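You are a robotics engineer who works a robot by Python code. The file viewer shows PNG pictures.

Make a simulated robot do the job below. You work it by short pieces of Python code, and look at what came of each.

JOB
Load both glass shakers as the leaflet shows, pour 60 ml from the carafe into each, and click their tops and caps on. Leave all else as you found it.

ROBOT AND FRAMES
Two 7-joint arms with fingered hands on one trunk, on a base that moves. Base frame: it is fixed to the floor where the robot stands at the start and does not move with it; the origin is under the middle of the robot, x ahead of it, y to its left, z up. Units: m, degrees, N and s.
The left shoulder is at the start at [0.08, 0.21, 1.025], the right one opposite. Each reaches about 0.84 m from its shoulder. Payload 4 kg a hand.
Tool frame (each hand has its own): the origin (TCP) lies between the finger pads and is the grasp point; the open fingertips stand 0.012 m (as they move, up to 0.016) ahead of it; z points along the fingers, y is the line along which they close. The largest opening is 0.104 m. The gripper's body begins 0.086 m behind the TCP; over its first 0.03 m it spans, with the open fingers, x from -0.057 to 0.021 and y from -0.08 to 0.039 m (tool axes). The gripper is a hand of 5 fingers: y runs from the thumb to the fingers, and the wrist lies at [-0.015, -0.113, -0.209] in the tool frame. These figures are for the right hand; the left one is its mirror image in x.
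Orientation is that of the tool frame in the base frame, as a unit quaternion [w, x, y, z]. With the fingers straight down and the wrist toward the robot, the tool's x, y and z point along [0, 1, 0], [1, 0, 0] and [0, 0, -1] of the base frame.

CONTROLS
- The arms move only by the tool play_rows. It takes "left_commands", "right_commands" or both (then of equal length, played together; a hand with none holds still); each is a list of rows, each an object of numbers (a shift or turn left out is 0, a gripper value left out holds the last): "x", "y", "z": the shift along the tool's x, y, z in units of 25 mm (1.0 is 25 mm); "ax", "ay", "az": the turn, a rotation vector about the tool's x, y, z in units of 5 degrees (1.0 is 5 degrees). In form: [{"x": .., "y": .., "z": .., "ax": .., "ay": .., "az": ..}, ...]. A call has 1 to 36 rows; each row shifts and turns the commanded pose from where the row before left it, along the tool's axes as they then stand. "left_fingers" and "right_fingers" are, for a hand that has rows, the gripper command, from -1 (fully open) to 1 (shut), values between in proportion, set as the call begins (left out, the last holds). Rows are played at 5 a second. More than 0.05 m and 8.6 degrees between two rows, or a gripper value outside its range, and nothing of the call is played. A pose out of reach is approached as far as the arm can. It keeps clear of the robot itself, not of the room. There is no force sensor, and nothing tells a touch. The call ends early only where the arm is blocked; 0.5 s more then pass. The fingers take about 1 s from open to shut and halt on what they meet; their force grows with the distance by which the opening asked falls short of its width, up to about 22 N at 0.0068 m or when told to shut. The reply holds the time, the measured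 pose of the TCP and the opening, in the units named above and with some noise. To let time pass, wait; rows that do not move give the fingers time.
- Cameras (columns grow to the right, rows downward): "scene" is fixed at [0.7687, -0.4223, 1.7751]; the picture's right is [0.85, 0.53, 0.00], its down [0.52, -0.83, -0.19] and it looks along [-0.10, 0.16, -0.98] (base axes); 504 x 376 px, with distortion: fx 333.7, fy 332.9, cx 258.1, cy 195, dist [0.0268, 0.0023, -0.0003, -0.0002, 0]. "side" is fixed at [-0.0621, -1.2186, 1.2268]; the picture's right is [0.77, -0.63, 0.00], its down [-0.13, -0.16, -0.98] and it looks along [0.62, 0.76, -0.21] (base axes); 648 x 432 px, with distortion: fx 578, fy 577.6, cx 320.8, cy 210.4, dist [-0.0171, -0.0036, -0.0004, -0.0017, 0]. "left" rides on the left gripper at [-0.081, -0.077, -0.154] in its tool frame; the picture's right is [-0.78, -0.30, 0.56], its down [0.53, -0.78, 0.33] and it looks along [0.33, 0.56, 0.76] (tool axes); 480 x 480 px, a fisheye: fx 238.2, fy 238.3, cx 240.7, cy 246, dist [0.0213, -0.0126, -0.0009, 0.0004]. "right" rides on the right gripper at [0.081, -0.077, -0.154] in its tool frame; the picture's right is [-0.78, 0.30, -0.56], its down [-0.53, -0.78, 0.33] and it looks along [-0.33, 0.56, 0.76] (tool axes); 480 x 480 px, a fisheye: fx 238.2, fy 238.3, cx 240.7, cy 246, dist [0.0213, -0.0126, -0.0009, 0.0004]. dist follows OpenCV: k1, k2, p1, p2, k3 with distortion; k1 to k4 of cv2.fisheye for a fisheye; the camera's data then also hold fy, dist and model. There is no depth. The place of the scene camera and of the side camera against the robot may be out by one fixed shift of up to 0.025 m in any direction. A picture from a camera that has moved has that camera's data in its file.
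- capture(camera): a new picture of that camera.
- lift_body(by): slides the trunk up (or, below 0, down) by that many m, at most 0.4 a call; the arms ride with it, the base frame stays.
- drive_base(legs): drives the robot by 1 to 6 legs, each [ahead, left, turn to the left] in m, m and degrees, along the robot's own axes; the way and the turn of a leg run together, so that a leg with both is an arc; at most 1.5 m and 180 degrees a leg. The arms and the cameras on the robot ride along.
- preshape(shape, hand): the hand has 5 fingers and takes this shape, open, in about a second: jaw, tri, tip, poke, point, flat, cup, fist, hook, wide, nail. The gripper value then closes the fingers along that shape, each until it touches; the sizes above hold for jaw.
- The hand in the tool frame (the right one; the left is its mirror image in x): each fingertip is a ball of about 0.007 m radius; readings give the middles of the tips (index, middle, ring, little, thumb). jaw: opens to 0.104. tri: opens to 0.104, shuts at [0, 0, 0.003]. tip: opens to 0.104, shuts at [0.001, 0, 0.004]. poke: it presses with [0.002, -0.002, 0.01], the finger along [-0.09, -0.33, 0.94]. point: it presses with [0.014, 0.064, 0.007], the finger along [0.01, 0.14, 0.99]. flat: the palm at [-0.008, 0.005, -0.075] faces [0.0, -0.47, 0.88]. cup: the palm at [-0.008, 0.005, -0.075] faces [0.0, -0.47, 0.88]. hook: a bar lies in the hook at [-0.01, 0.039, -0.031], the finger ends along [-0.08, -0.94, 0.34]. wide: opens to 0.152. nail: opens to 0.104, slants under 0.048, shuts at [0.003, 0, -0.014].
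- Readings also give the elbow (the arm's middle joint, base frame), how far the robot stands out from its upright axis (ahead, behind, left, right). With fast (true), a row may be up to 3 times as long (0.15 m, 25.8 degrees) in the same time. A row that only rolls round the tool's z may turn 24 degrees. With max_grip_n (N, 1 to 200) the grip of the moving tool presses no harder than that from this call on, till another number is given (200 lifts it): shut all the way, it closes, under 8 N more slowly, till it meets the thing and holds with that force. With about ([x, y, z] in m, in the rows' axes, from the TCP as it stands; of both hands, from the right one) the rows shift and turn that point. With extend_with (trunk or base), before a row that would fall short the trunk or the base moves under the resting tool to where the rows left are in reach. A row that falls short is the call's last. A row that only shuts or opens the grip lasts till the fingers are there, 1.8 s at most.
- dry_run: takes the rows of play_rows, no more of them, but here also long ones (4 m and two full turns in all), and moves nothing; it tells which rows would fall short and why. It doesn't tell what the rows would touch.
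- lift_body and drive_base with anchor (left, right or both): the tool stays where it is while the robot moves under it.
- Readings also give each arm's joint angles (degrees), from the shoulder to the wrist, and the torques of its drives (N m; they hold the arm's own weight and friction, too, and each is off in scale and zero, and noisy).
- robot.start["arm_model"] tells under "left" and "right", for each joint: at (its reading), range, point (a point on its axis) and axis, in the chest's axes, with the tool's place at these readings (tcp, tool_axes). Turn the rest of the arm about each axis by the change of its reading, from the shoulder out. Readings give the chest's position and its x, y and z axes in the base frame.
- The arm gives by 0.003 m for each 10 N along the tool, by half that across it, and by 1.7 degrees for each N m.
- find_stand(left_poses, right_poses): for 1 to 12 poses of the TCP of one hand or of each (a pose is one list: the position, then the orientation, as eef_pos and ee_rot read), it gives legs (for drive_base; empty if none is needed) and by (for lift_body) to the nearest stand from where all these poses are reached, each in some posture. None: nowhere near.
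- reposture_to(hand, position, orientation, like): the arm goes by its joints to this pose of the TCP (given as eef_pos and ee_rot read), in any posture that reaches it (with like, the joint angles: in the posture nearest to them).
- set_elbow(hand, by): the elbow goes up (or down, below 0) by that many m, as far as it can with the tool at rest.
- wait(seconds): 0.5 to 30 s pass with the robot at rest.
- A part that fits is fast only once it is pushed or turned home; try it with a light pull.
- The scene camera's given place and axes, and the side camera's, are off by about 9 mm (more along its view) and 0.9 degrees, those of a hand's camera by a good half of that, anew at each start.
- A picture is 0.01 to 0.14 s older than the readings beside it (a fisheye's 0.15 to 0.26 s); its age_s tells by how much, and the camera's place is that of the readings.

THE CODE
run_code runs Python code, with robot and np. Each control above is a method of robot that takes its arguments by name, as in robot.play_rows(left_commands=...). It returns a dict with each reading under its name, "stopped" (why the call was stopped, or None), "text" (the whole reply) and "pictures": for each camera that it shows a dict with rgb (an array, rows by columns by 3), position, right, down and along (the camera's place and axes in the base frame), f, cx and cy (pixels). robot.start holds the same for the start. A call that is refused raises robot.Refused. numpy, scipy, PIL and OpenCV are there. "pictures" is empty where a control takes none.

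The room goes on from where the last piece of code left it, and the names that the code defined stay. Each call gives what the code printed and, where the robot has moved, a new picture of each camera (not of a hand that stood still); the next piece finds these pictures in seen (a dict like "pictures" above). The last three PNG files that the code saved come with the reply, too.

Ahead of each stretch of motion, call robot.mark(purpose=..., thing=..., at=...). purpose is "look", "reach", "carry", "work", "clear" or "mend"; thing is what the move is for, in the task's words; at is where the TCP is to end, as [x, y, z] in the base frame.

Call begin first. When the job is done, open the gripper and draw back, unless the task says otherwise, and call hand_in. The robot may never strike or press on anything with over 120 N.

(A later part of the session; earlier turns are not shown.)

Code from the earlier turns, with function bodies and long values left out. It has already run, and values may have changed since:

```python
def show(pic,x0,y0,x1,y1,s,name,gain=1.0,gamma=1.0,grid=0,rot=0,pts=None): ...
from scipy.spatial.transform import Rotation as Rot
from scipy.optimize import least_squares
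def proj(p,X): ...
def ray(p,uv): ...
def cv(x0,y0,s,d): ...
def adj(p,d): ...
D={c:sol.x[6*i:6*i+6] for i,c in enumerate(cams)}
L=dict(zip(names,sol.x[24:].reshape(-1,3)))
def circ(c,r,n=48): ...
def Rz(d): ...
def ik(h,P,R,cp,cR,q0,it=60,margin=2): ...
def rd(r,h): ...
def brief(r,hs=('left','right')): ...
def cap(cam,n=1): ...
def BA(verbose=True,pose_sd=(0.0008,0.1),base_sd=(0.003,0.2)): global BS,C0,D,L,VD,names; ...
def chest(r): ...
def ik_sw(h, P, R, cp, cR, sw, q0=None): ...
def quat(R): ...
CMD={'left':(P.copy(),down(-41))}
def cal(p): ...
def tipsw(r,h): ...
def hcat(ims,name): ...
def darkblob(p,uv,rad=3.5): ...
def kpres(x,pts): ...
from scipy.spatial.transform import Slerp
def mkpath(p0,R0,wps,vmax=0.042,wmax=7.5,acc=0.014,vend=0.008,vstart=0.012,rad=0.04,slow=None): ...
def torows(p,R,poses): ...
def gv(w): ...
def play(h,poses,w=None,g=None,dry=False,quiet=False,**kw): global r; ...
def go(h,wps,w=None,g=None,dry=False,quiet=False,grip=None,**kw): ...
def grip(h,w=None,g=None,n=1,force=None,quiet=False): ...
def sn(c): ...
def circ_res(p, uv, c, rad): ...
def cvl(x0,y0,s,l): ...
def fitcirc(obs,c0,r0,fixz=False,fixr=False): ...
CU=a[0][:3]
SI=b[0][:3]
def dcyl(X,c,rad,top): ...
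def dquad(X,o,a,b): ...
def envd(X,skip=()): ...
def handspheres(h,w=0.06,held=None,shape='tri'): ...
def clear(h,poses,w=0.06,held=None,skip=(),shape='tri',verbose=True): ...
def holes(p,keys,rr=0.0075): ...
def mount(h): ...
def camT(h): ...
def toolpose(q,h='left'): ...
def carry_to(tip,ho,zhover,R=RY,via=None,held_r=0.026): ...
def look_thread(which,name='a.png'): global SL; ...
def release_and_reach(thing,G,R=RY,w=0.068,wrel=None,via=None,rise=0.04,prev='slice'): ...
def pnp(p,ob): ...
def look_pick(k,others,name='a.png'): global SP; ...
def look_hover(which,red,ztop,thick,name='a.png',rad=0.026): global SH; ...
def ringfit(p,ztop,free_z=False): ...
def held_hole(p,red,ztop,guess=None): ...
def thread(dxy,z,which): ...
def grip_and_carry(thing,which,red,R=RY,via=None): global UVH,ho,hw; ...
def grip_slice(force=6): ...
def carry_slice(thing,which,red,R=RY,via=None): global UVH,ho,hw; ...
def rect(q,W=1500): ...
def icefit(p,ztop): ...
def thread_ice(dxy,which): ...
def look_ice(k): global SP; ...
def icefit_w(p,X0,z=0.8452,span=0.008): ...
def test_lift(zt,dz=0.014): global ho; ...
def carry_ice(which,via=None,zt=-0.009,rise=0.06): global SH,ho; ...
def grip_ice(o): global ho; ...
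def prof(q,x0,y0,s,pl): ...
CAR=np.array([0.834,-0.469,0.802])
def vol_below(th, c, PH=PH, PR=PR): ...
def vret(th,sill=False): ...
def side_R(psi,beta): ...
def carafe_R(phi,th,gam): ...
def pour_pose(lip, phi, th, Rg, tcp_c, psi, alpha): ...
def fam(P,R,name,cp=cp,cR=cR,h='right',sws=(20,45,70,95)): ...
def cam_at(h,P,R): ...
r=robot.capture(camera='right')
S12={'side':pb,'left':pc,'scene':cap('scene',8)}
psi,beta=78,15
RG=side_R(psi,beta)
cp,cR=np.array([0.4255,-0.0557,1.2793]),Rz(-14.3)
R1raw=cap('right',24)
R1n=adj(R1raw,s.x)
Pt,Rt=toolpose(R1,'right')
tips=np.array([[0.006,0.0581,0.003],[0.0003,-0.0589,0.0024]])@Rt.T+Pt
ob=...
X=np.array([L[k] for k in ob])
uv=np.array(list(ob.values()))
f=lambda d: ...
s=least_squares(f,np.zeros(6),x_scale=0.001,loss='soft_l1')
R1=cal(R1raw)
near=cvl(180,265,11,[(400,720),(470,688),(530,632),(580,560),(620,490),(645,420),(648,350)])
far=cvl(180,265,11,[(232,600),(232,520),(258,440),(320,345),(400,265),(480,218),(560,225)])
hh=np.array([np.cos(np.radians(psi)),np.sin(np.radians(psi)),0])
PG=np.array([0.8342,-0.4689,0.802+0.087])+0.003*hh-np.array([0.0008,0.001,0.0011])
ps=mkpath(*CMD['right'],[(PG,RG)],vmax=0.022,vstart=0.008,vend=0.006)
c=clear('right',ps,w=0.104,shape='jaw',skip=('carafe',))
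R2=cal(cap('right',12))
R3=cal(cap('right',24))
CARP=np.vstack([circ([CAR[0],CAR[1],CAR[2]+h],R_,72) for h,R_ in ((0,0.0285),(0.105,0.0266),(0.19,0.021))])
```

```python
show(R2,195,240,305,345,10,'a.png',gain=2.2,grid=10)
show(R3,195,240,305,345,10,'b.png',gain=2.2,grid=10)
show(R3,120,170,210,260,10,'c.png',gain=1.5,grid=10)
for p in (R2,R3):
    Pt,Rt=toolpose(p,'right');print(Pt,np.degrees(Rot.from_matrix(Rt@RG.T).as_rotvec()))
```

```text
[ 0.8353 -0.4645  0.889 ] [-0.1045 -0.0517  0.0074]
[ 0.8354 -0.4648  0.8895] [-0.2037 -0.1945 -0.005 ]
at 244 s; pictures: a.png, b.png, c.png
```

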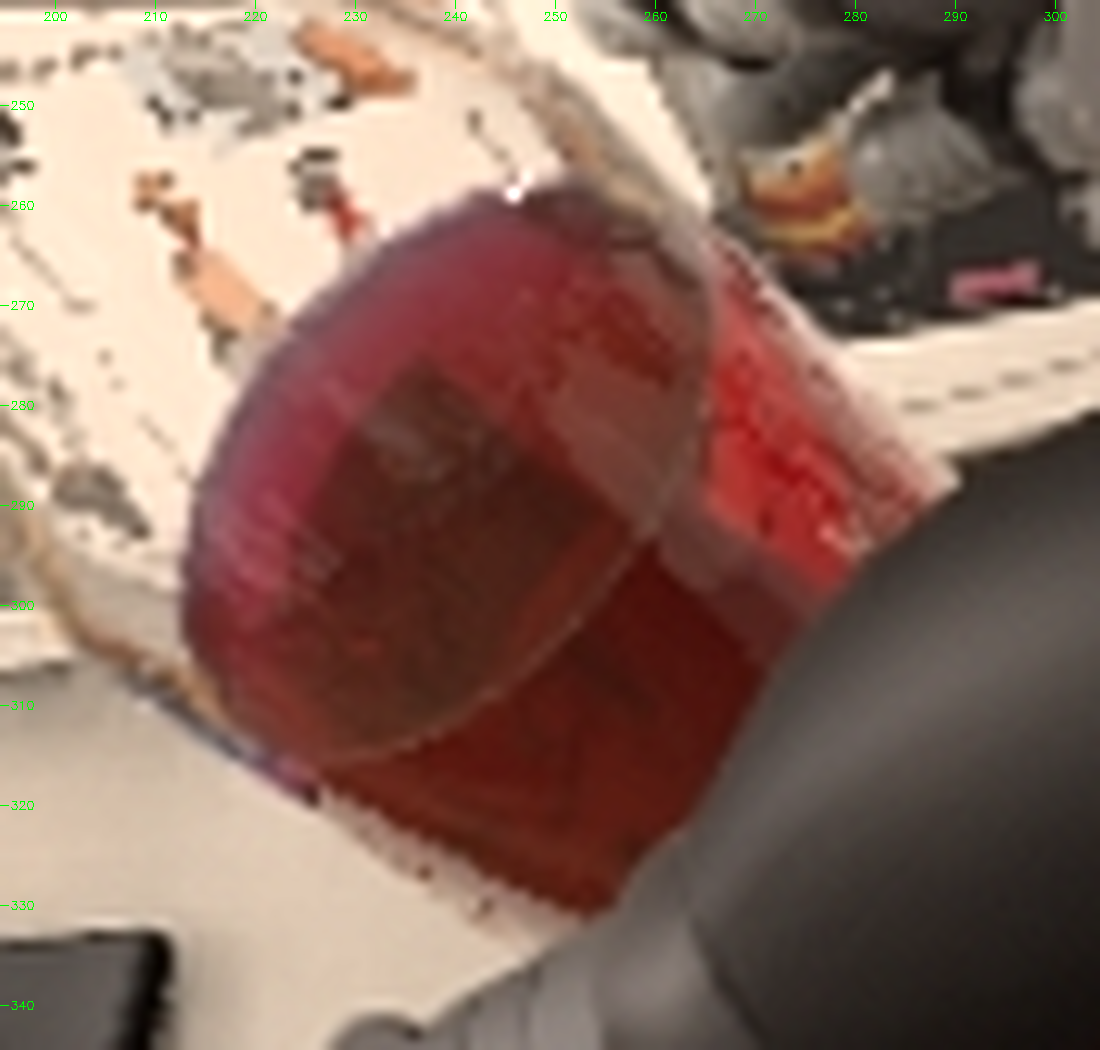

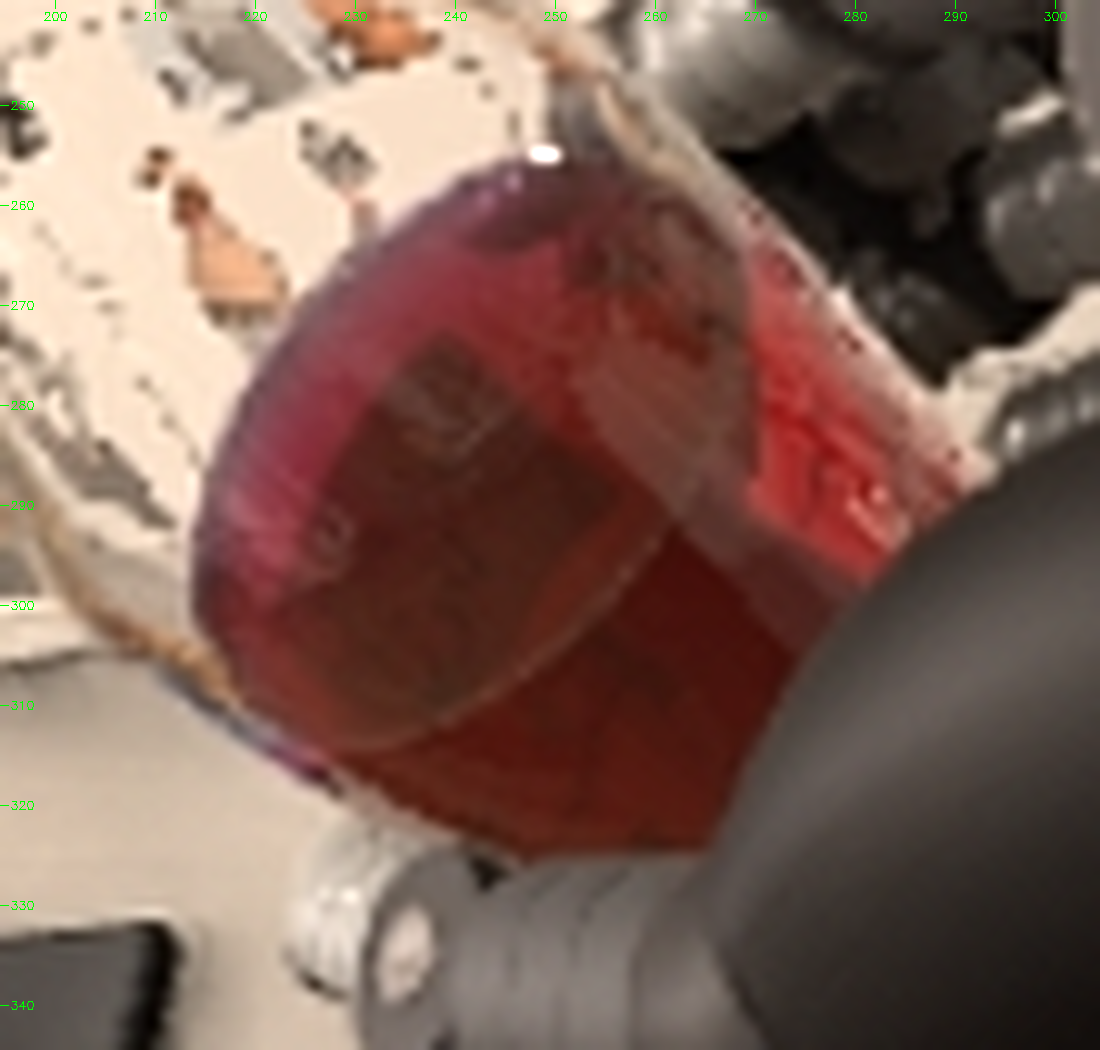

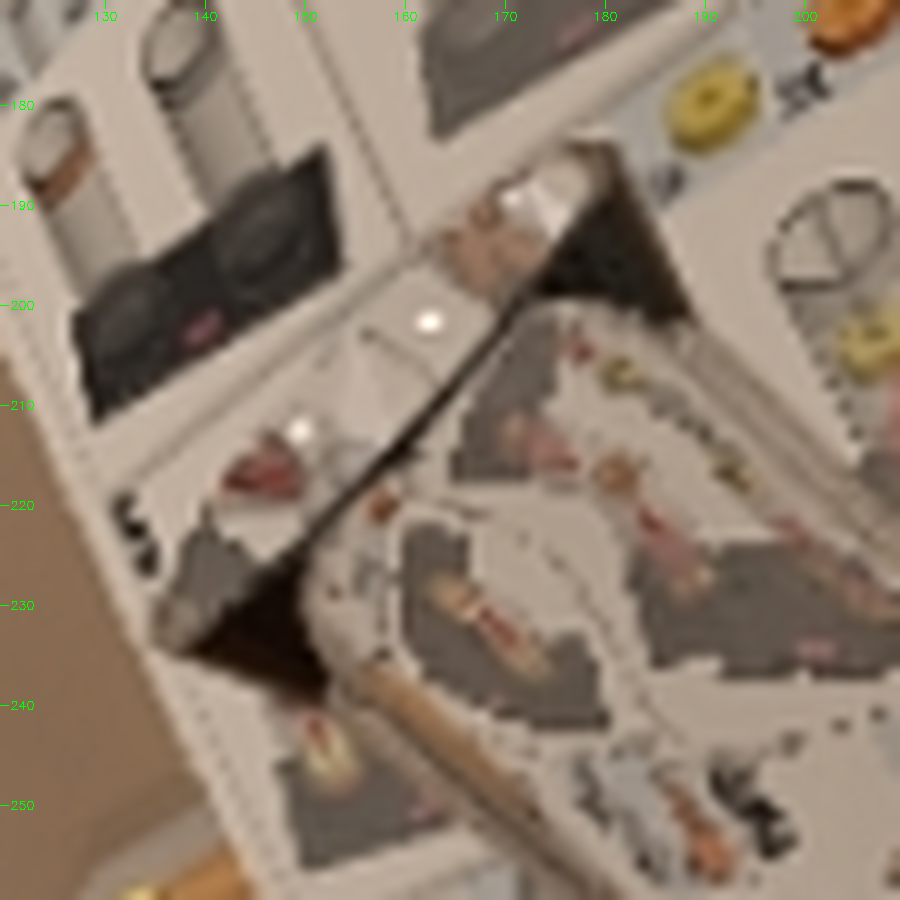

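```python
n2=cvl(195,240,10,[(320,756),(380,750),(450,722),(520,672),(580,610),(640,535),(685,450),(708,370),(712,300)])
f2=cvl(195,240,10,[(215,705),(183,620),(186,530),(215,440),(280,335),(360,255),(450,202),(560,180),(660,215)])
n3=cvl(195,240,10,[(350,746),(420,736),(490,700),(560,645),(620,580),(670,515),(715,430),(742,350),(746,280)])
f3=cvl(195,240,10,[(228,685),(193,600),(198,500),(230,410),(300,300),(390,222),(480,170),(600,155),(690,192)])
z0=np.array([CAR[0],CAR[1],0.907])
for p,a,b in ((R2,n2,f2),(R3,n3,f3)): print(fitcirc([(p,np.vstack([a,b]))],z0,0.0263,fixz=True))
print(fitcirc([(R1,np.vstack([near,far])),(R2,np.vstack([n2,f2]))],z0,0.0263))
def bimp(p,uv,c):
    d=ray(p,uv)[:,:2];d/=np.linalg.norm(d,axis=1)[:,None];o=np.array(c[:2])-p['position'][:2];return np.round(d[:,0]*o[1]-d[:,1]*o[0],4)
print('outer',bimp(R2,cvl(195,240,10,[(130,695),(230,760),(320,815),(500,935),(520,45),(640,165),(780,300),(955,475)]),z0))
print('red',bimp(R2,cvl(195,240,10,[(360,800),(450,855),(560,910),(760,320),(850,440)]),z0))
m=cvl(120,170,10,[(152,625),(185,655),(608,145),(565,142),(540,272),(440,395),(300,545)])
print(fitcirc([(R3,m)],np.array([CAR[0],CAR[1],0.9905]),0.021,fixz=True))
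```

```text
(array([ 0.8326, -0.4687,  0.907 ,  0.0258]), array([-0.2, -0.4, -0.4,  0. ,  0.5,  0.2,  0. , -0.2, -0.5,  0.4,  0.6,  0.1, -0.3, -0.6, -0.6, -0.3,  0.4,  0.6, -0. , -0. ]))
(array([ 0.8345, -0.4702,  0.907 ,  0.0267]), array([-0.4, -0.8, -0.4,  0.1,  0.5,  0.3,  0.1, -0.4, -0.7,  1. ,  0.6, -0.1, -0.5, -1. , -0.5, -0.4,  0.7,  0.9, -0. ,  0. ]))
(array([ 0.8408, -0.4599,  0.8984,  0.028 ]), array([-0.6, -0.7, -0.1,  0.5,  0.4,  0.3,  0.6,  0.2, -0.4, -0.7, -0.6, -0.9, -1.4, -0. , -0.2, -0.5, -0.4, -0.1,  0.3,  0.1, -0.1, -0.3, -0.6,  0.8,  1. ,
        0.5,  0.1, -0.2, -0.3,  0.1,  0.7,  0.7, -0. ,  0. ]))
outer [-0.0294 -0.0293 -0.029  -0.0294  0.0256  0.0258  0.0263  0.0266]
red [-0.0263 -0.026  -0.0248  0.024   0.0223]
(array([ 0.8353, -0.4701,  0.9905,  0.021 ]), array([ 0.8, -1.1, -0. , -0.3,  0.4,  0.5,  0.4, -0. , -0. ]))
at 244 s; pictures: none, as the robot has not moved
```

```python
ps_=cal(S12['side']);im=ps_['f32']
np.set_printoptions(linewidth=220)
print(np.arange(410,448))
for y in (234,236,241,242,243,248,249,250,277,278):
    print(y,'G',np.round(im[y,410:448,1]).astype(int))
for y in (242,249,278):
    print(y,'R',np.round(im[y,410:448,0]).astype(int))
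print(bimp(ps_,[(414,249),(415,249),(442,249),(443,249),(415,242),(442,242)],z0))
show(ps_,408,228,450,258,26,'a.png',gain=1.4,grid=5)
pa=cal(S12['scene']);u,v=proj(pa,z0)[0];print(u,v)
show(pa,u-20,v-20,u+20,v+20,22,'b.png',gain=1.6,grid=5,pts=proj(pa,circ([CAR[0],CAR[1],0.92],0.028)))
```

```text
[410 411 412 413 414 415 416 417 418 419 420 421 422 423 424 425 426 427 428 429 430 431 432 433 434 435 436 437 438 439 440 441 442 443 444 445 446 447]
234 G [ 76  82  90 103 109 102 113 104  89  88  97  89  94 120 132 131 131 130 132 131 113 105 106 114 132 130 129 112  83  66  88 117 100  85  74  76 106 133]
236 G [138 135 132 123 124 102 100 120 104 103  50  39  87 132 138 133 131 132 132 131 122 119 118 121 117  99 108 114 130 123 128 126 103  86 124 135 138 139]
241 G [137 122 130 138 123  93  65  54  55  58  57  57  56  55  54  54  55  55  55  56  52  52  58  60  61  60  64  65  65  65  78 100 107 110  85  82  81  89]
242 G [133 120 135 138 115  76  54  51  54  54  52  50  51  50  50  50  50  51  50  52  52  54  56  56  54  52  58  60  58  55  57  66  89 104  77  71  76  95]
243 G [121 126 138 138 107  54  42  45  51  50  52  49  50  48  47  48  48  49  49  50  52  54  55  55  56  53  54  56  55  53  54  56  72  87  73  71  82 106]
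248 G [137 138 139 136 100  43  17  17  16  14  13  12  12  13   9   8   8  11  13  13  13  17  21  26  22  20  14  23  22  23  28  27  47  92 130 123 127 136]
249 G [138 137 139 136  94  40  16  18  17  14  12  11  11  11   9   8   8  10  12  12  11  15  20  28  25  20  11  20  21  23  28  27  50  99 128 122 132 136]
250 G [138 137 139 136  89  39  21  21  18  15  13  12  11  11  10  10  10  12  14  13  12  12  19  29  25  16  12  18  22  25  30  29  53 103 122 124 135 136]
277 G [104 104 100  84  47  26  19  17  16  14  11  11  12  14  11  12  16  15  14  14  19  33  35  31  29  30  26  25  25  50  62  78 113 125 125 126 125 126]
278 G [105 104 100  86  49  27  19  16  16  15  11  10  12  13  13  15  14  16  14  16  19  32  36  32  29  30  26  26  27  50  63  82 106 111 115 120 121 122]
242 R [138 126 142 147 129  97  78  76  80  82  80  78  79  78  78  77  76  75  75  76  79  85  90  90  87  85  91  92  87  79  75  82 105 127 108 106 106 114]
249 R [143 143 146 149 119  82  73  87  94  95  95  95  94  95  93  92  92  93  94  93  92  94  97 101  96  90  82  95  99 100  98  83  89 122 140 130 138 142]
278 R [111 112 115 116  98  94  96  98  99  98  95  94  94  91  88  84  79  78  75  77  78  86  86  83  85  94  93  89  85 103 106 111 123 120 122 126 128 129]
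[-0.0285 -0.0265  0.0271  0.029  -0.027   0.0265]
261.8046553761343 285.48620020831936
at 244 s; pictures: a.png, b.png
```

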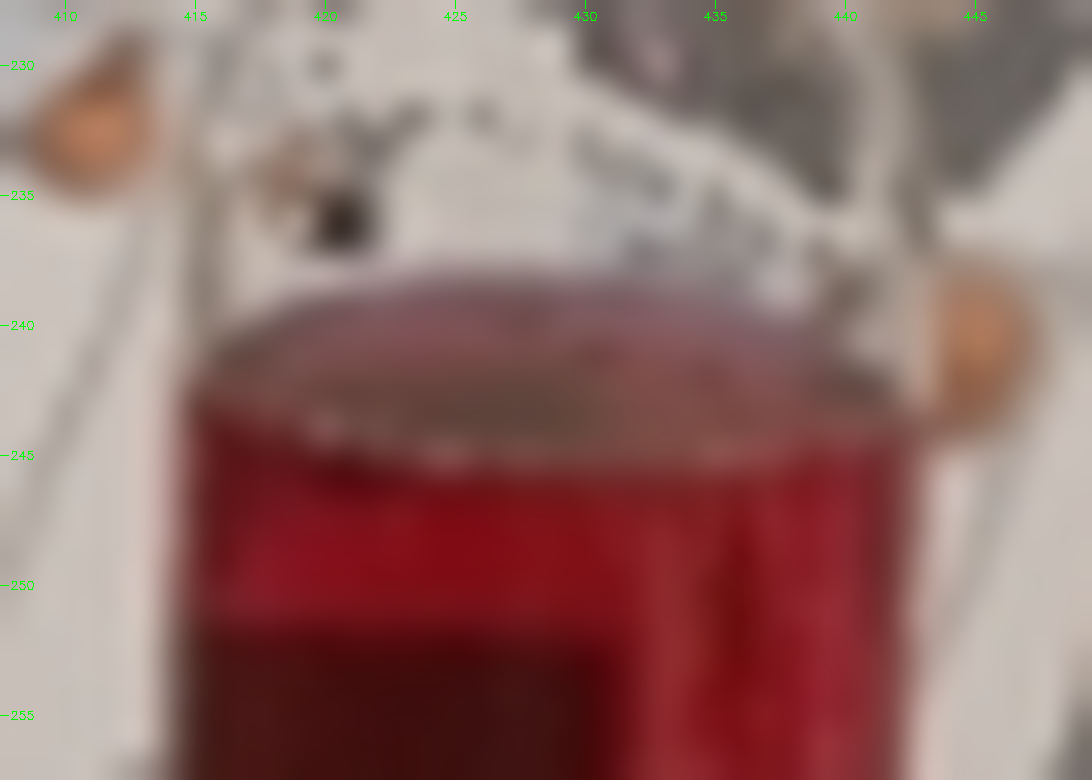

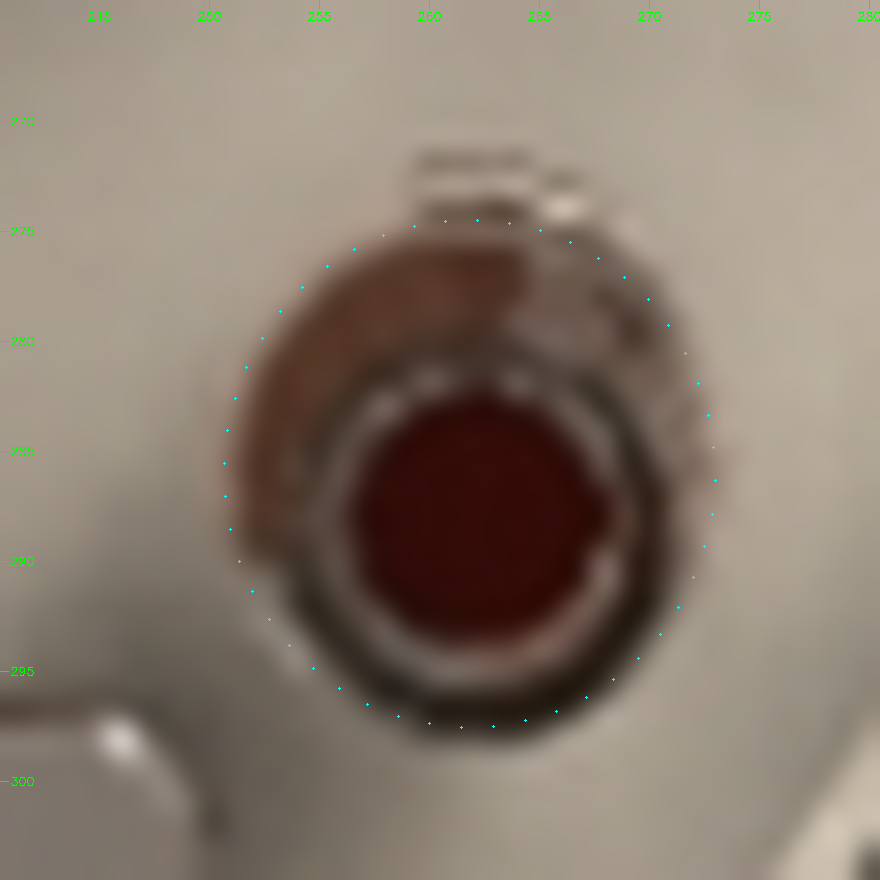

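```python
RI=0.0262
tcp_c=np.array([0.0005,0.0050,0.0875])   # TCP relative to carafe bottom centre, world axes as grasped
OFFR=np.array([0.0012,0.0022,0.0013])     # reading minus CMD for right arm
CMD['right']=(CMD['right'][0]+OFFR,CMD['right'][1])   # re-base the bookkeeping on the readings
PG0=CMD['right'][0].copy();print(PG0)
hs=np.r_[np.linspace(0,0.12,13),0.135,0.148,0.16,0.175,0.19];rs=np.r_[[0.0285]*13,0.026,0.021,0.0175,0.017,0.021]
an=np.radians(np.arange(0,360,20))
CS=np.array([[r_*np.cos(a),r_*np.sin(a),h_] for h_,r_ in zip(hs,rs) for a in an])
CST=np.c_[(CS-tcp_c)@RG,np.zeros(len(CS))]
HS=handspheres('right',0.05,CST,'jaw')
def clr(P,R,skip=('carafe',)):
    X=P+HS[:,:3]@R.T;return {k:float((d-HS[:,3]).min()) for k,d in envd(X,skip).items()}
def ppose(C,phi,th,d,z,alpha=-10):
    lip=np.array([C[0]-d*np.cos(np.radians(phi)),C[1]-d*np.sin(np.radians(phi)),z])
    P,R,o,Rc=pour_pose(lip,phi,th,RG,tcp_c,psi,alpha);return P,R
def top3(c): return sorted([(k,round(v,3)) for k,v in c.items()],key=lambda t:t[1])[:4]
for phi in (115,120,125,130,135):
    print('phi',phi)
    for th,d,z in ((80,0.02,0.99),(74,0.02,0.992),(65,0.022,1.003),(50,0.028,1.03),(35,0.035,1.06)):
        print('  ',th,top3(clr(*ppose(CU,phi,th,d,z))))
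```

```text
[ 0.8352 -0.4648  0.8892]
phi 115
   80 [('si', 0.003), ('cu', 0.019), ('curod', 0.019), ('sirod', 0.027)]
   74 [('si', 0.0), ('cu', 0.018), ('curod', 0.019), ('sirod', 0.024)]
   65 [('si', 0.001), ('sirod', 0.02), ('curod', 0.022), ('cu', 0.023)]
   50 [('si', 0.005), ('sirod', 0.018), ('cu', 0.032), ('curod', 0.043)]
   35 [('si', 0.006), ('sirod', 0.021), ('cu', 0.038), ('curod', 0.063)]
phi 120
   80 [('si', 0.011), ('cu', 0.019), ('curod', 0.019), ('sirod', 0.035)]
   74 [('si', 0.009), ('cu', 0.018), ('curod', 0.019), ('sirod', 0.031)]
   65 [('si', 0.006), ('curod', 0.022), ('cu', 0.023), ('sirod', 0.028)]
   50 [('si', 0.008), ('sirod', 0.028), ('cu', 0.032), ('curod', 0.043)]
   35 [('si', 0.016), ('sirod', 0.03), ('cu', 0.038), ('leaflet', 0.059)]
phi 125
   80 [('cu', 0.019), ('curod', 0.019), ('si', 0.02), ('sirod', 0.044)]
   74 [('si', 0.015), ('cu', 0.018), ('curod', 0.019), ('sirod', 0.04)]
   65 [('si', 0.012), ('curod', 0.021), ('cu', 0.023), ('sirod', 0.039)]
   50 [('si', 0.014), ('cu', 0.032), ('sirod', 0.039), ('leaflet', 0.04)]
   35 [('si', 0.02), ('cu', 0.038), ('sirod', 0.04), ('leaflet', 0.05)]
phi 130
   80 [('cu', 0.019), ('curod', 0.019), ('si', 0.029), ('leaflet', 0.04)]
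   74 [('cu', 0.018), ('curod', 0.019), ('si', 0.023), ('leaflet', 0.033)]
   65 [('si', 0.021), ('curod', 0.021), ('cu', 0.023), ('leaflet', 0.029)]
   50 [('si', 0.022), ('leaflet', 0.031), ('cu', 0.032), ('curod', 0.042)]
   35 [('si', 0.027), ('cu', 0.038), ('leaflet', 0.042), ('sirod', 0.051)]
phi 135
   80 [('curod', 0.018), ('cu', 0.019), ('leaflet', 0.03), ('si', 0.037)]
   74 [('cu', 0.018), ('curod', 0.018), ('leaflet', 0.024), ('si', 0.033)]
   65 [('leaflet', 0.02), ('curod', 0.021), ('cu', 0.023), ('si', 0.031)]
   50 [('leaflet', 0.023), ('si', 0.031), ('cu', 0.032), ('curod', 0.042)]
   35 [('si', 0.034), ('leaflet', 0.036), ('cu', 0.038), ('curod', 0.062)]
at 244 s; pictures: none, as the robot has not moved
```

```python
TH=[35,50,65,72,80,90];DD=[0.035,0.027,0.022,0.021,0.021,0.021];ZZ=[1.06,1.028,1.0,0.99,0.987,0.987]
from scipy.interpolate import PchipInterpolator as PCH
fd,fz=PCH(TH,DD),PCH(TH,ZZ)
PHI={'cu':130,'si':115};CC={'cu':CU,'si':SI};DL={'cu':np.zeros(3),'si':np.zeros(3)}
def PP(k,th):
    P,R=ppose(CC[k],PHI[k],th,float(fd(th)),float(fz(th)));return P+DL[k],R
def pathclr(ps,skip=('carafe',)):
    best={}
    for i,(P,R) in enumerate(ps):
        for k,v in clr(P,R,skip).items():
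            if k not in best or v<best[k][0]: best[k]=(round(v,3),i)
    print('clear',sorted(best.items(),key=lambda t:t[1][0])[:5])
A35=PP('cu',35);print(A35[0])
Rmid=Slerp([0,1],Rot.from_matrix([RG,A35[1]]))(0.45).as_matrix()
wps=[(PG0+[0,0,0.075],RG),(np.array([0.895,-0.35,1.03]),Rmid),A35,PP('cu',50),PP('cu',65)]
ps=mkpath(*CMD['right'],wps,vmax=0.034,wmax=6,acc=0.009,vstart=0.006,vend=0.008,rad=0.05)
pathclr(ps[3:]);play('right',ps,dry=True)
ps2=ps+[PP('cu',t) for t in (70,75,80,84)];play('right',ps2,dry=True)
q=np.array([59.1,35.3,-41.4,38.0,104.3,-83.4,-30.7])
for p,R in ps2:
    q,e,pts=ik('right',p,R,cp,cR,q);print(np.round(p,3),np.round(q).astype(int),round(e,4),np.round(pts[3],2))
for t in (35,50,65,80,88): print('si',t,top3(clr(*PP('si',t))))
fam(*PP('cu',80),'cu80',cp,cR);fam(*PP('si',86),'si86',cp,cR)
```

```text
[ 0.8722 -0.182   0.9846]
clear [('si', (0.019, 8)), ('cu', (0.021, 16)), ('curod', (0.021, 16)), ('leaflet', (0.027, 16)), ('sirod', (0.042, 8))]
20 rows: every row is in reach
24 rows: every row is in reach
[ 0.835 -0.465  0.9  ] [ 60  35 -42  39 104 -84 -29] 0.0001 [ 0.48 -0.44  1.03]
[ 0.835 -0.465  0.919] [ 62  35 -42  45 103 -84 -25] 0.0 [ 0.48 -0.43  1.03]
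[ 0.836 -0.463  0.945] [ 64  34 -43  51 102 -84 -19] 0.0 [ 0.47 -0.43  1.02]
[ 0.843 -0.45   0.97 ] [ 64  34 -43  57 101 -83 -15] 0.0 [ 0.47 -0.43  1.02]
[ 0.856 -0.426  0.987] [ 61  36 -44  61 100 -83 -14] 0.0 [ 0.48 -0.44  1.03]
[ 0.869 -0.399  1.002] [ 58  37 -46  64  99 -81 -13] 0.0 [ 0.49 -0.44  1.03]
[ 0.882 -0.372  1.015] [ 54  39 -47  67  99 -80 -12] 0.0 [ 0.5  -0.45  1.04]
[ 0.889 -0.344  1.021] [ 51  41 -48  69  97 -79 -12] 0.0 [ 0.51 -0.45  1.04]
[ 0.89  -0.313  1.02 ] [ 49  41 -50  72  96 -78 -12] 0.0 [ 0.52 -0.45  1.05]
[ 0.886 -0.281  1.011] [ 46  40 -52  75  93 -77 -13] 0.0 [ 0.53 -0.45  1.04]
[ 0.881 -0.249  1.003] [ 44  40 -55  77  91 -76 -13] 0.0 [ 0.53 -0.44  1.04]
[ 0.877 -0.217  0.994] [ 41  40 -57  79  88 -75 -13] 0.0 [ 0.54 -0.44  1.04]
[ 0.874 -0.194  0.986] [ 37  41 -59  79  86 -74 -14] 0.0 [ 0.56 -0.44  1.05]
[ 0.875 -0.185  0.981] [ 37  41 -61  83  81 -71 -13] 0.0 [ 0.55 -0.44  1.05]
[ 0.877 -0.187  0.976] [ 38  41 -63  86  76 -69 -13] 0.0 [ 0.55 -0.44  1.05]
[ 0.878 -0.189  0.974] [ 39  40 -65  89  71 -68 -13] 0.0 [ 0.55 -0.44  1.05]
[ 0.88  -0.191  0.972] [ 40  40 -66  92  67 -67 -13] 0.0 [ 0.55 -0.44  1.05]
[ 0.881 -0.192  0.971] [ 40  40 -67  94  63 -66 -12] 0.0 [ 0.54 -0.44  1.05]
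[ 0.881 -0.193  0.971] [ 40  40 -68  95  60 -65 -12] 0.0 [ 0.54 -0.44  1.05]
[ 0.882 -0.194  0.97 ] [ 41  40 -69  96  58 -65 -12] 0.0 [ 0.54 -0.44  1.05]
[ 0.883 -0.195  0.971] [ 41  39 -71  99  53 -64 -11] 0.0 [ 0.54 -0.44  1.04]
[ 0.884 -0.196  0.976] [ 41  40 -72 102  48 -64  -9] 0.0 [ 0.54 -0.44  1.05]
[ 0.884 -0.196  0.984] [ 41  40 -74 105  42 -65  -7] 0.0 [ 0.54 -0.44  1.05]
[ 0.884 -0.196  0.991] [ 40  40 -75 107  38 -65  -6] 0.0 [ 0.54 -0.44  1.05]
si 35 [('si', 0.038), ('sirod', 0.063), ('leaflet', 0.069), ('Ct', 0.08)]
si 50 [('si', 0.03), ('sirod', 0.041), ('leaflet', 0.061), ('Ct', 0.093)]
si 65 [('si', 0.021), ('sirod', 0.021), ('leaflet', 0.061), ('Ct', 0.104)]
si 80 [('si', 0.016), ('sirod', 0.02), ('leaflet', 0.074), ('Ct', 0.117)]
si 88 [('si', 0.016), ('sirod', 0.02), ('leaflet', 0.087), ('Ct', 0.13)]
cu80
    sw20 [26, 25, -48, 105, 34, -75, -21] m40 el [ 0.53 -0.36  1.  ] wr [ 0.77 -0.29  1.17]
    sw45 [42, 43, -77, 105, 44, -62, -5] m42 el [ 0.55 -0.46  1.06] wr [ 0.77 -0.29  1.17]
    sw70 [44, 63, -94, 105, 49, -48, 12] m42 el [ 0.57 -0.51  1.14] wr [ 0.77 -0.29  1.17]
    sw95 [40, 82, -108, 105, 50, -33, 32] m39 el [ 0.61 -0.53  1.25] wr [ 0.77 -0.29  1.17]
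si86
    sw20 [60, 23, -55, 112, 39, -78, -32] m35 el [ 0.46 -0.38  1.  ] wr [ 0.7  -0.41  1.18]
    sw45 [74, 42, -81, 112, 47, -64, -16] m33 el [ 0.44 -0.48  1.06] wr [ 0.7  -0.41  1.18]
    sw70 [75, 63, -96, 112, 52, -48, 0] m32 el [ 0.43 -0.55  1.15] wr [ 0.7  -0.41  1.18]
    sw95 [70, 83, -109, 112, 51, -31, 20] m35 el [ 0.46 -0.58  1.25] wr [ 0.7  -0.41  1.18]
at 244 s; pictures: scene, side
```

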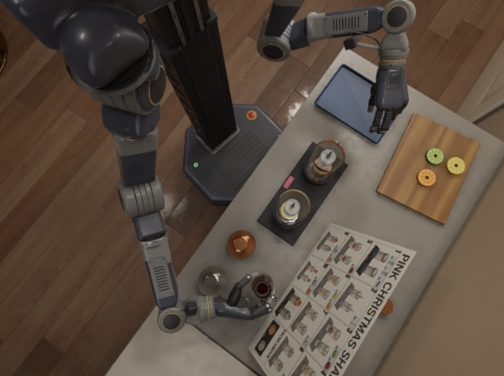

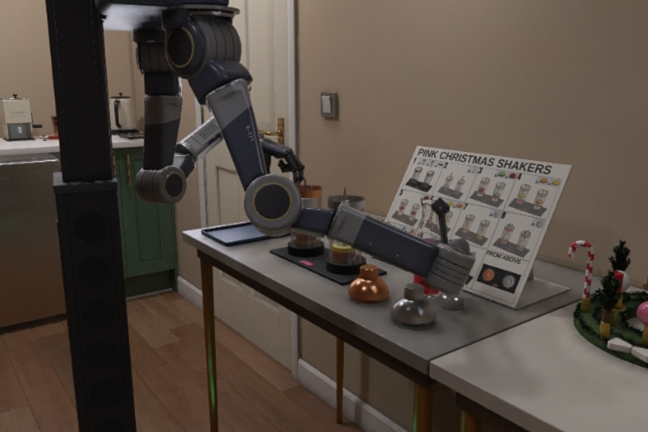

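```python
robot.mark(purpose='carry',thing='carafe to the copper shaker',at=PP('cu',65)[0].tolist())
go('right',[(PG0+[0,0,0.065],RG)],vmax=0.024,acc=0.008,vstart=0.006,vend=0.008)
brief(r,('right',))
R4=cal(cap('right',24));Pt,Rt=toolpose(R4,'right');print(Pt,np.degrees(Rot.from_matrix(Rt@RG.T).as_rotvec()))
hcat([show(p,110,170,330,380,3.6,None,gain=1.7,grid=20) for p in (R3,R4)],'a.png')
show(R4,195,240,305,345,10,'b.png',gain=2.2,grid=10)
```

```text
t 245.9 5 rows; stopped None pos [ 0.8353 -0.4641  0.9545] err mm [0.1 0.7 0.3] deg [-0.  -0.1 -0.1] w 0.0458 elbow [0.4661, -0.4313, 1.02] q [64.1, 33.7, -41.2, 54.2, 100.5, -84.3, -16.9] chest [0.4267, -0.0561, 1.2801]
t 245.9 stopped None base [0.4276, -0.0524, -14.3] chest [0.4267, -0.0561, 1.2801]
right [0.8353, -0.4641, 0.9545] [-0.382, 0.617, 0.499, 0.474] w 0.0458 jaw 
  q [64.1, 33.7, -41.2, 54.2, 100.5, -84.3, -16.9] elbow [0.4661, -0.4313, 1.02] 
  tq [-0.45, 11.14, 2.49, 8.03, 2.38, -0.19, 0.12] 
  tips [[0.0052, 0.0298, 0.0035], [-0.0118, 0.0328, 0.0045], [-0.0279, 0.0322, 0.0], [-0.0429, 0.0296, -0.0118], [0.0, -0.0316, 0.0028]]
[ 0.8363 -0.4663  0.9551] [-0.0269 -0.0606 -0.0513]
at 246 s; pictures: scene, right, side, a.png, b.png
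```

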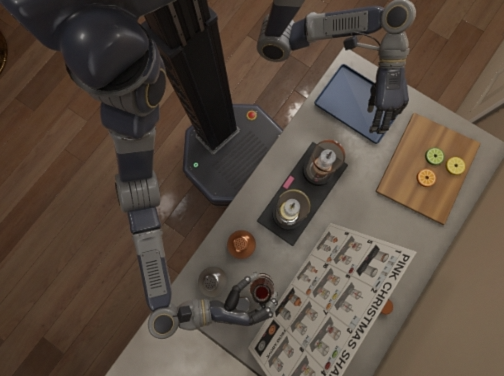

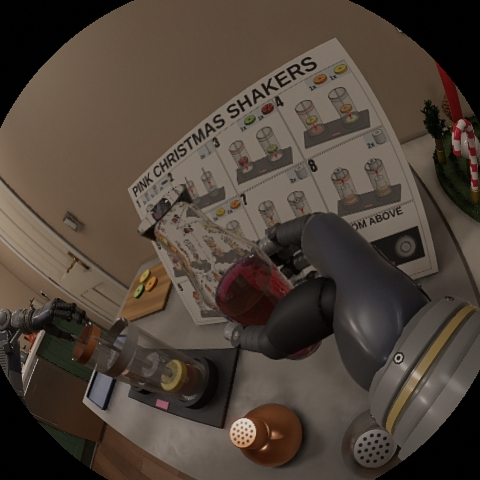

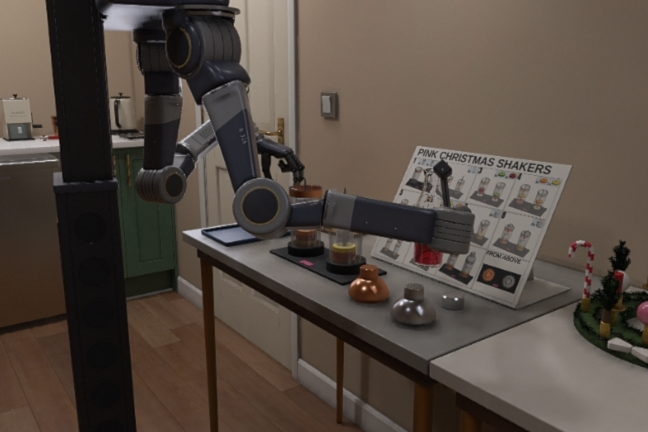

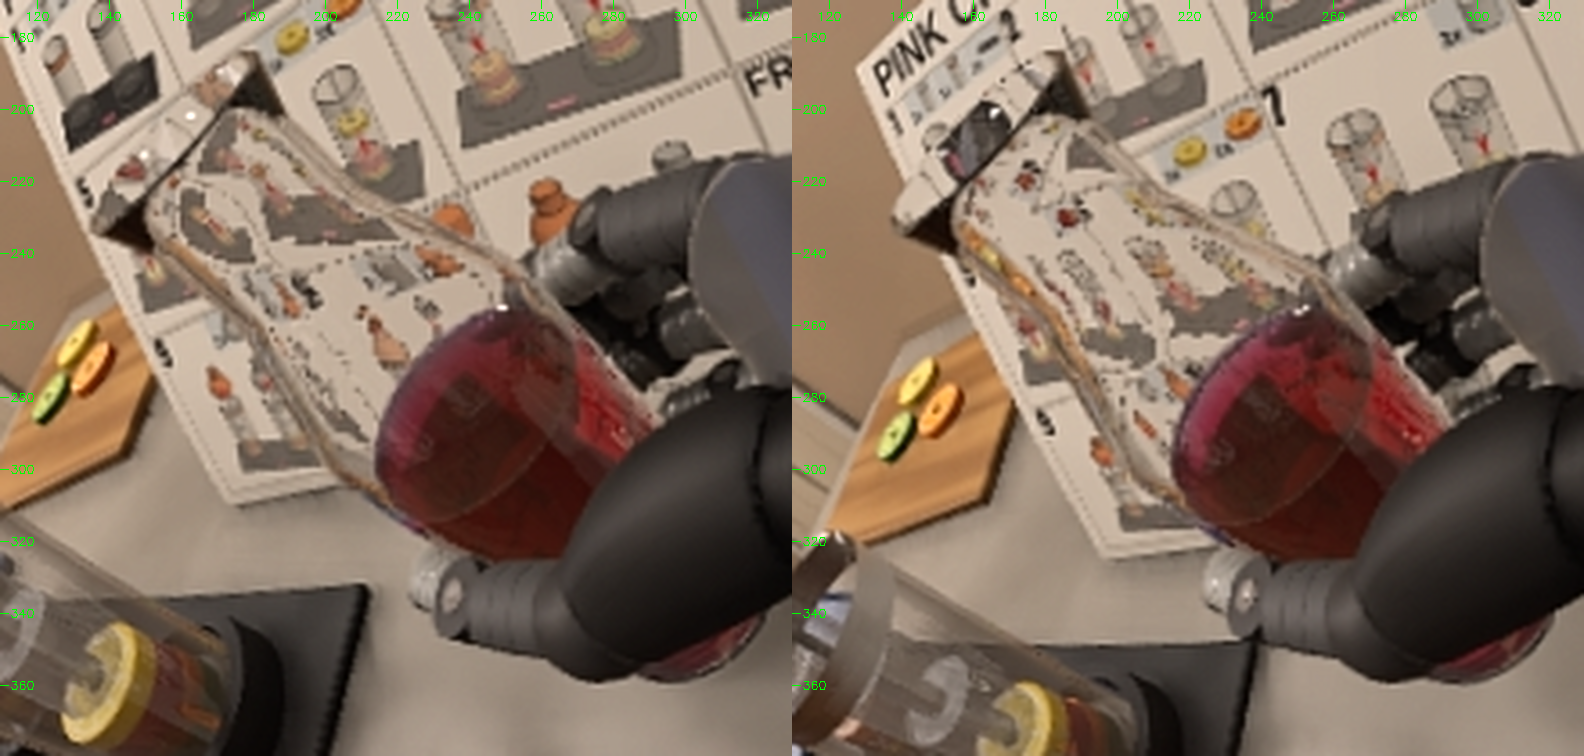

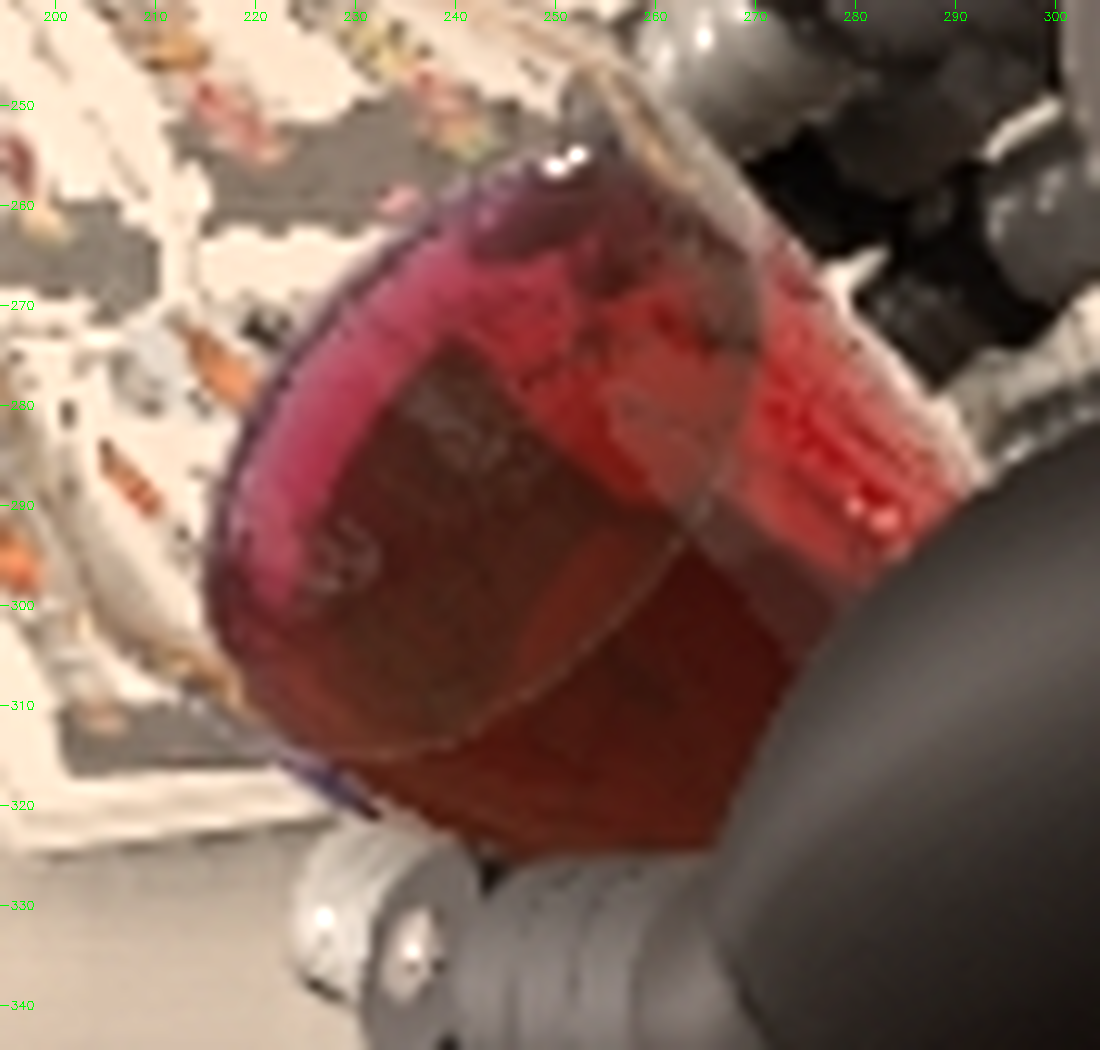

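```python
wps=[(PG0+[0.004,0.008,0.10],RG),(np.array([0.9,-0.35,1.04]),Rmid),PP('cu',35),PP('cu',50),PP('cu',62)]
ps=mkpath(*CMD['right'],wps,vmax=0.034,wmax=6,acc=0.009,vstart=0.007,vend=0.008,rad=0.05)
pathclr(ps);assert play('right',ps,dry=True)
play('right',ps)
brief(r,('right',))
def snap(n=12):
    return {c:cal(cap(c,n)) for c in ('right','left','side','scene')}
def carpts(P,R,prof=((0,0.0285),(0.12,0.0285),(0.19,0.021))):
    X=np.vstack([circ([0,0,h_],r_,36) for h_,r_ in prof]);return P+((X-tcp_c)@RG)@R.T
T1=snap();Pt,Rt=toolpose(T1['right'],'right');print(Pt-CMD['right'][0],np.degrees(Rot.from_matrix(Rt@CMD['right'][1].T).as_rotvec()))
X=np.vstack([carpts(Pt,Rt),circ(CU,0.0413)])
show(T1['right'],60,130,360,430,3.5,'a.png',gain=1.6,pts=proj(T1['right'],X),grid=20)
show(T1['left'],210,40,420,270,4.5,'b.png',gain=1.4,pts=proj(T1['left'],X),grid=20)
hcat([show(T1['side'],270,140,400,280,6,None,gain=1.3,pts=proj(T1['side'],X)),show(T1['scene'],280,120,390,250,6.5,None,gain=1.3,pts=proj(T1['scene'],X))],'c.png')
```

```text
clear [('si', (0.02, 17)), ('cu', (0.023, 17)), ('curod', (0.023, 17)), ('leaflet', (0.027, 17)), ('sirod', (0.044, 9))]
18 rows: every row is in reach
t 250.4 18 rows; stopped None pos [ 0.8816 -0.1936  0.9708] err mm [ 0.3 -0.7  0.7] deg [ 0.1 -0.   0. ] w 0.045 elbow [0.5417, -0.4416, 1.0465] q [40.2, 40.0, -68.1, 95.0, 61.4, -65.7, -11.8] chest [0.4273, -0.0547, 1.279]
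t 250.4 stopped None base [0.4276, -0.0524, -14.3] chest [0.4273, -0.0547, 1.279]
right [0.8816, -0.1936, 0.9708] [-0.068, 0.447, 0.884, 0.122] w 0.045 jaw 
  q [40.2, 40.0, -68.1, 95.0, 61.4, -65.7, -11.8] elbow [0.5417, -0.4416, 1.0465] 
  tq [0.36, 8.6, 3.48, 7.25, 0.92, 2.0, 0.05] 
  tips [[0.0052, 0.0298, 0.0035], [-0.0118, 0.0328, 0.0045], [-0.0273, 0.0332, -0.0003], [-0.0428, 0.0276, -0.0118], [-0.0002, -0.0313, 0.0031]]
[-0.0002 -0.0016 -0.0007] [-0.0324 -0.0231 -0.0416]
at 250 s; pictures: scene, right, side, a.png, b.png, c.png
```

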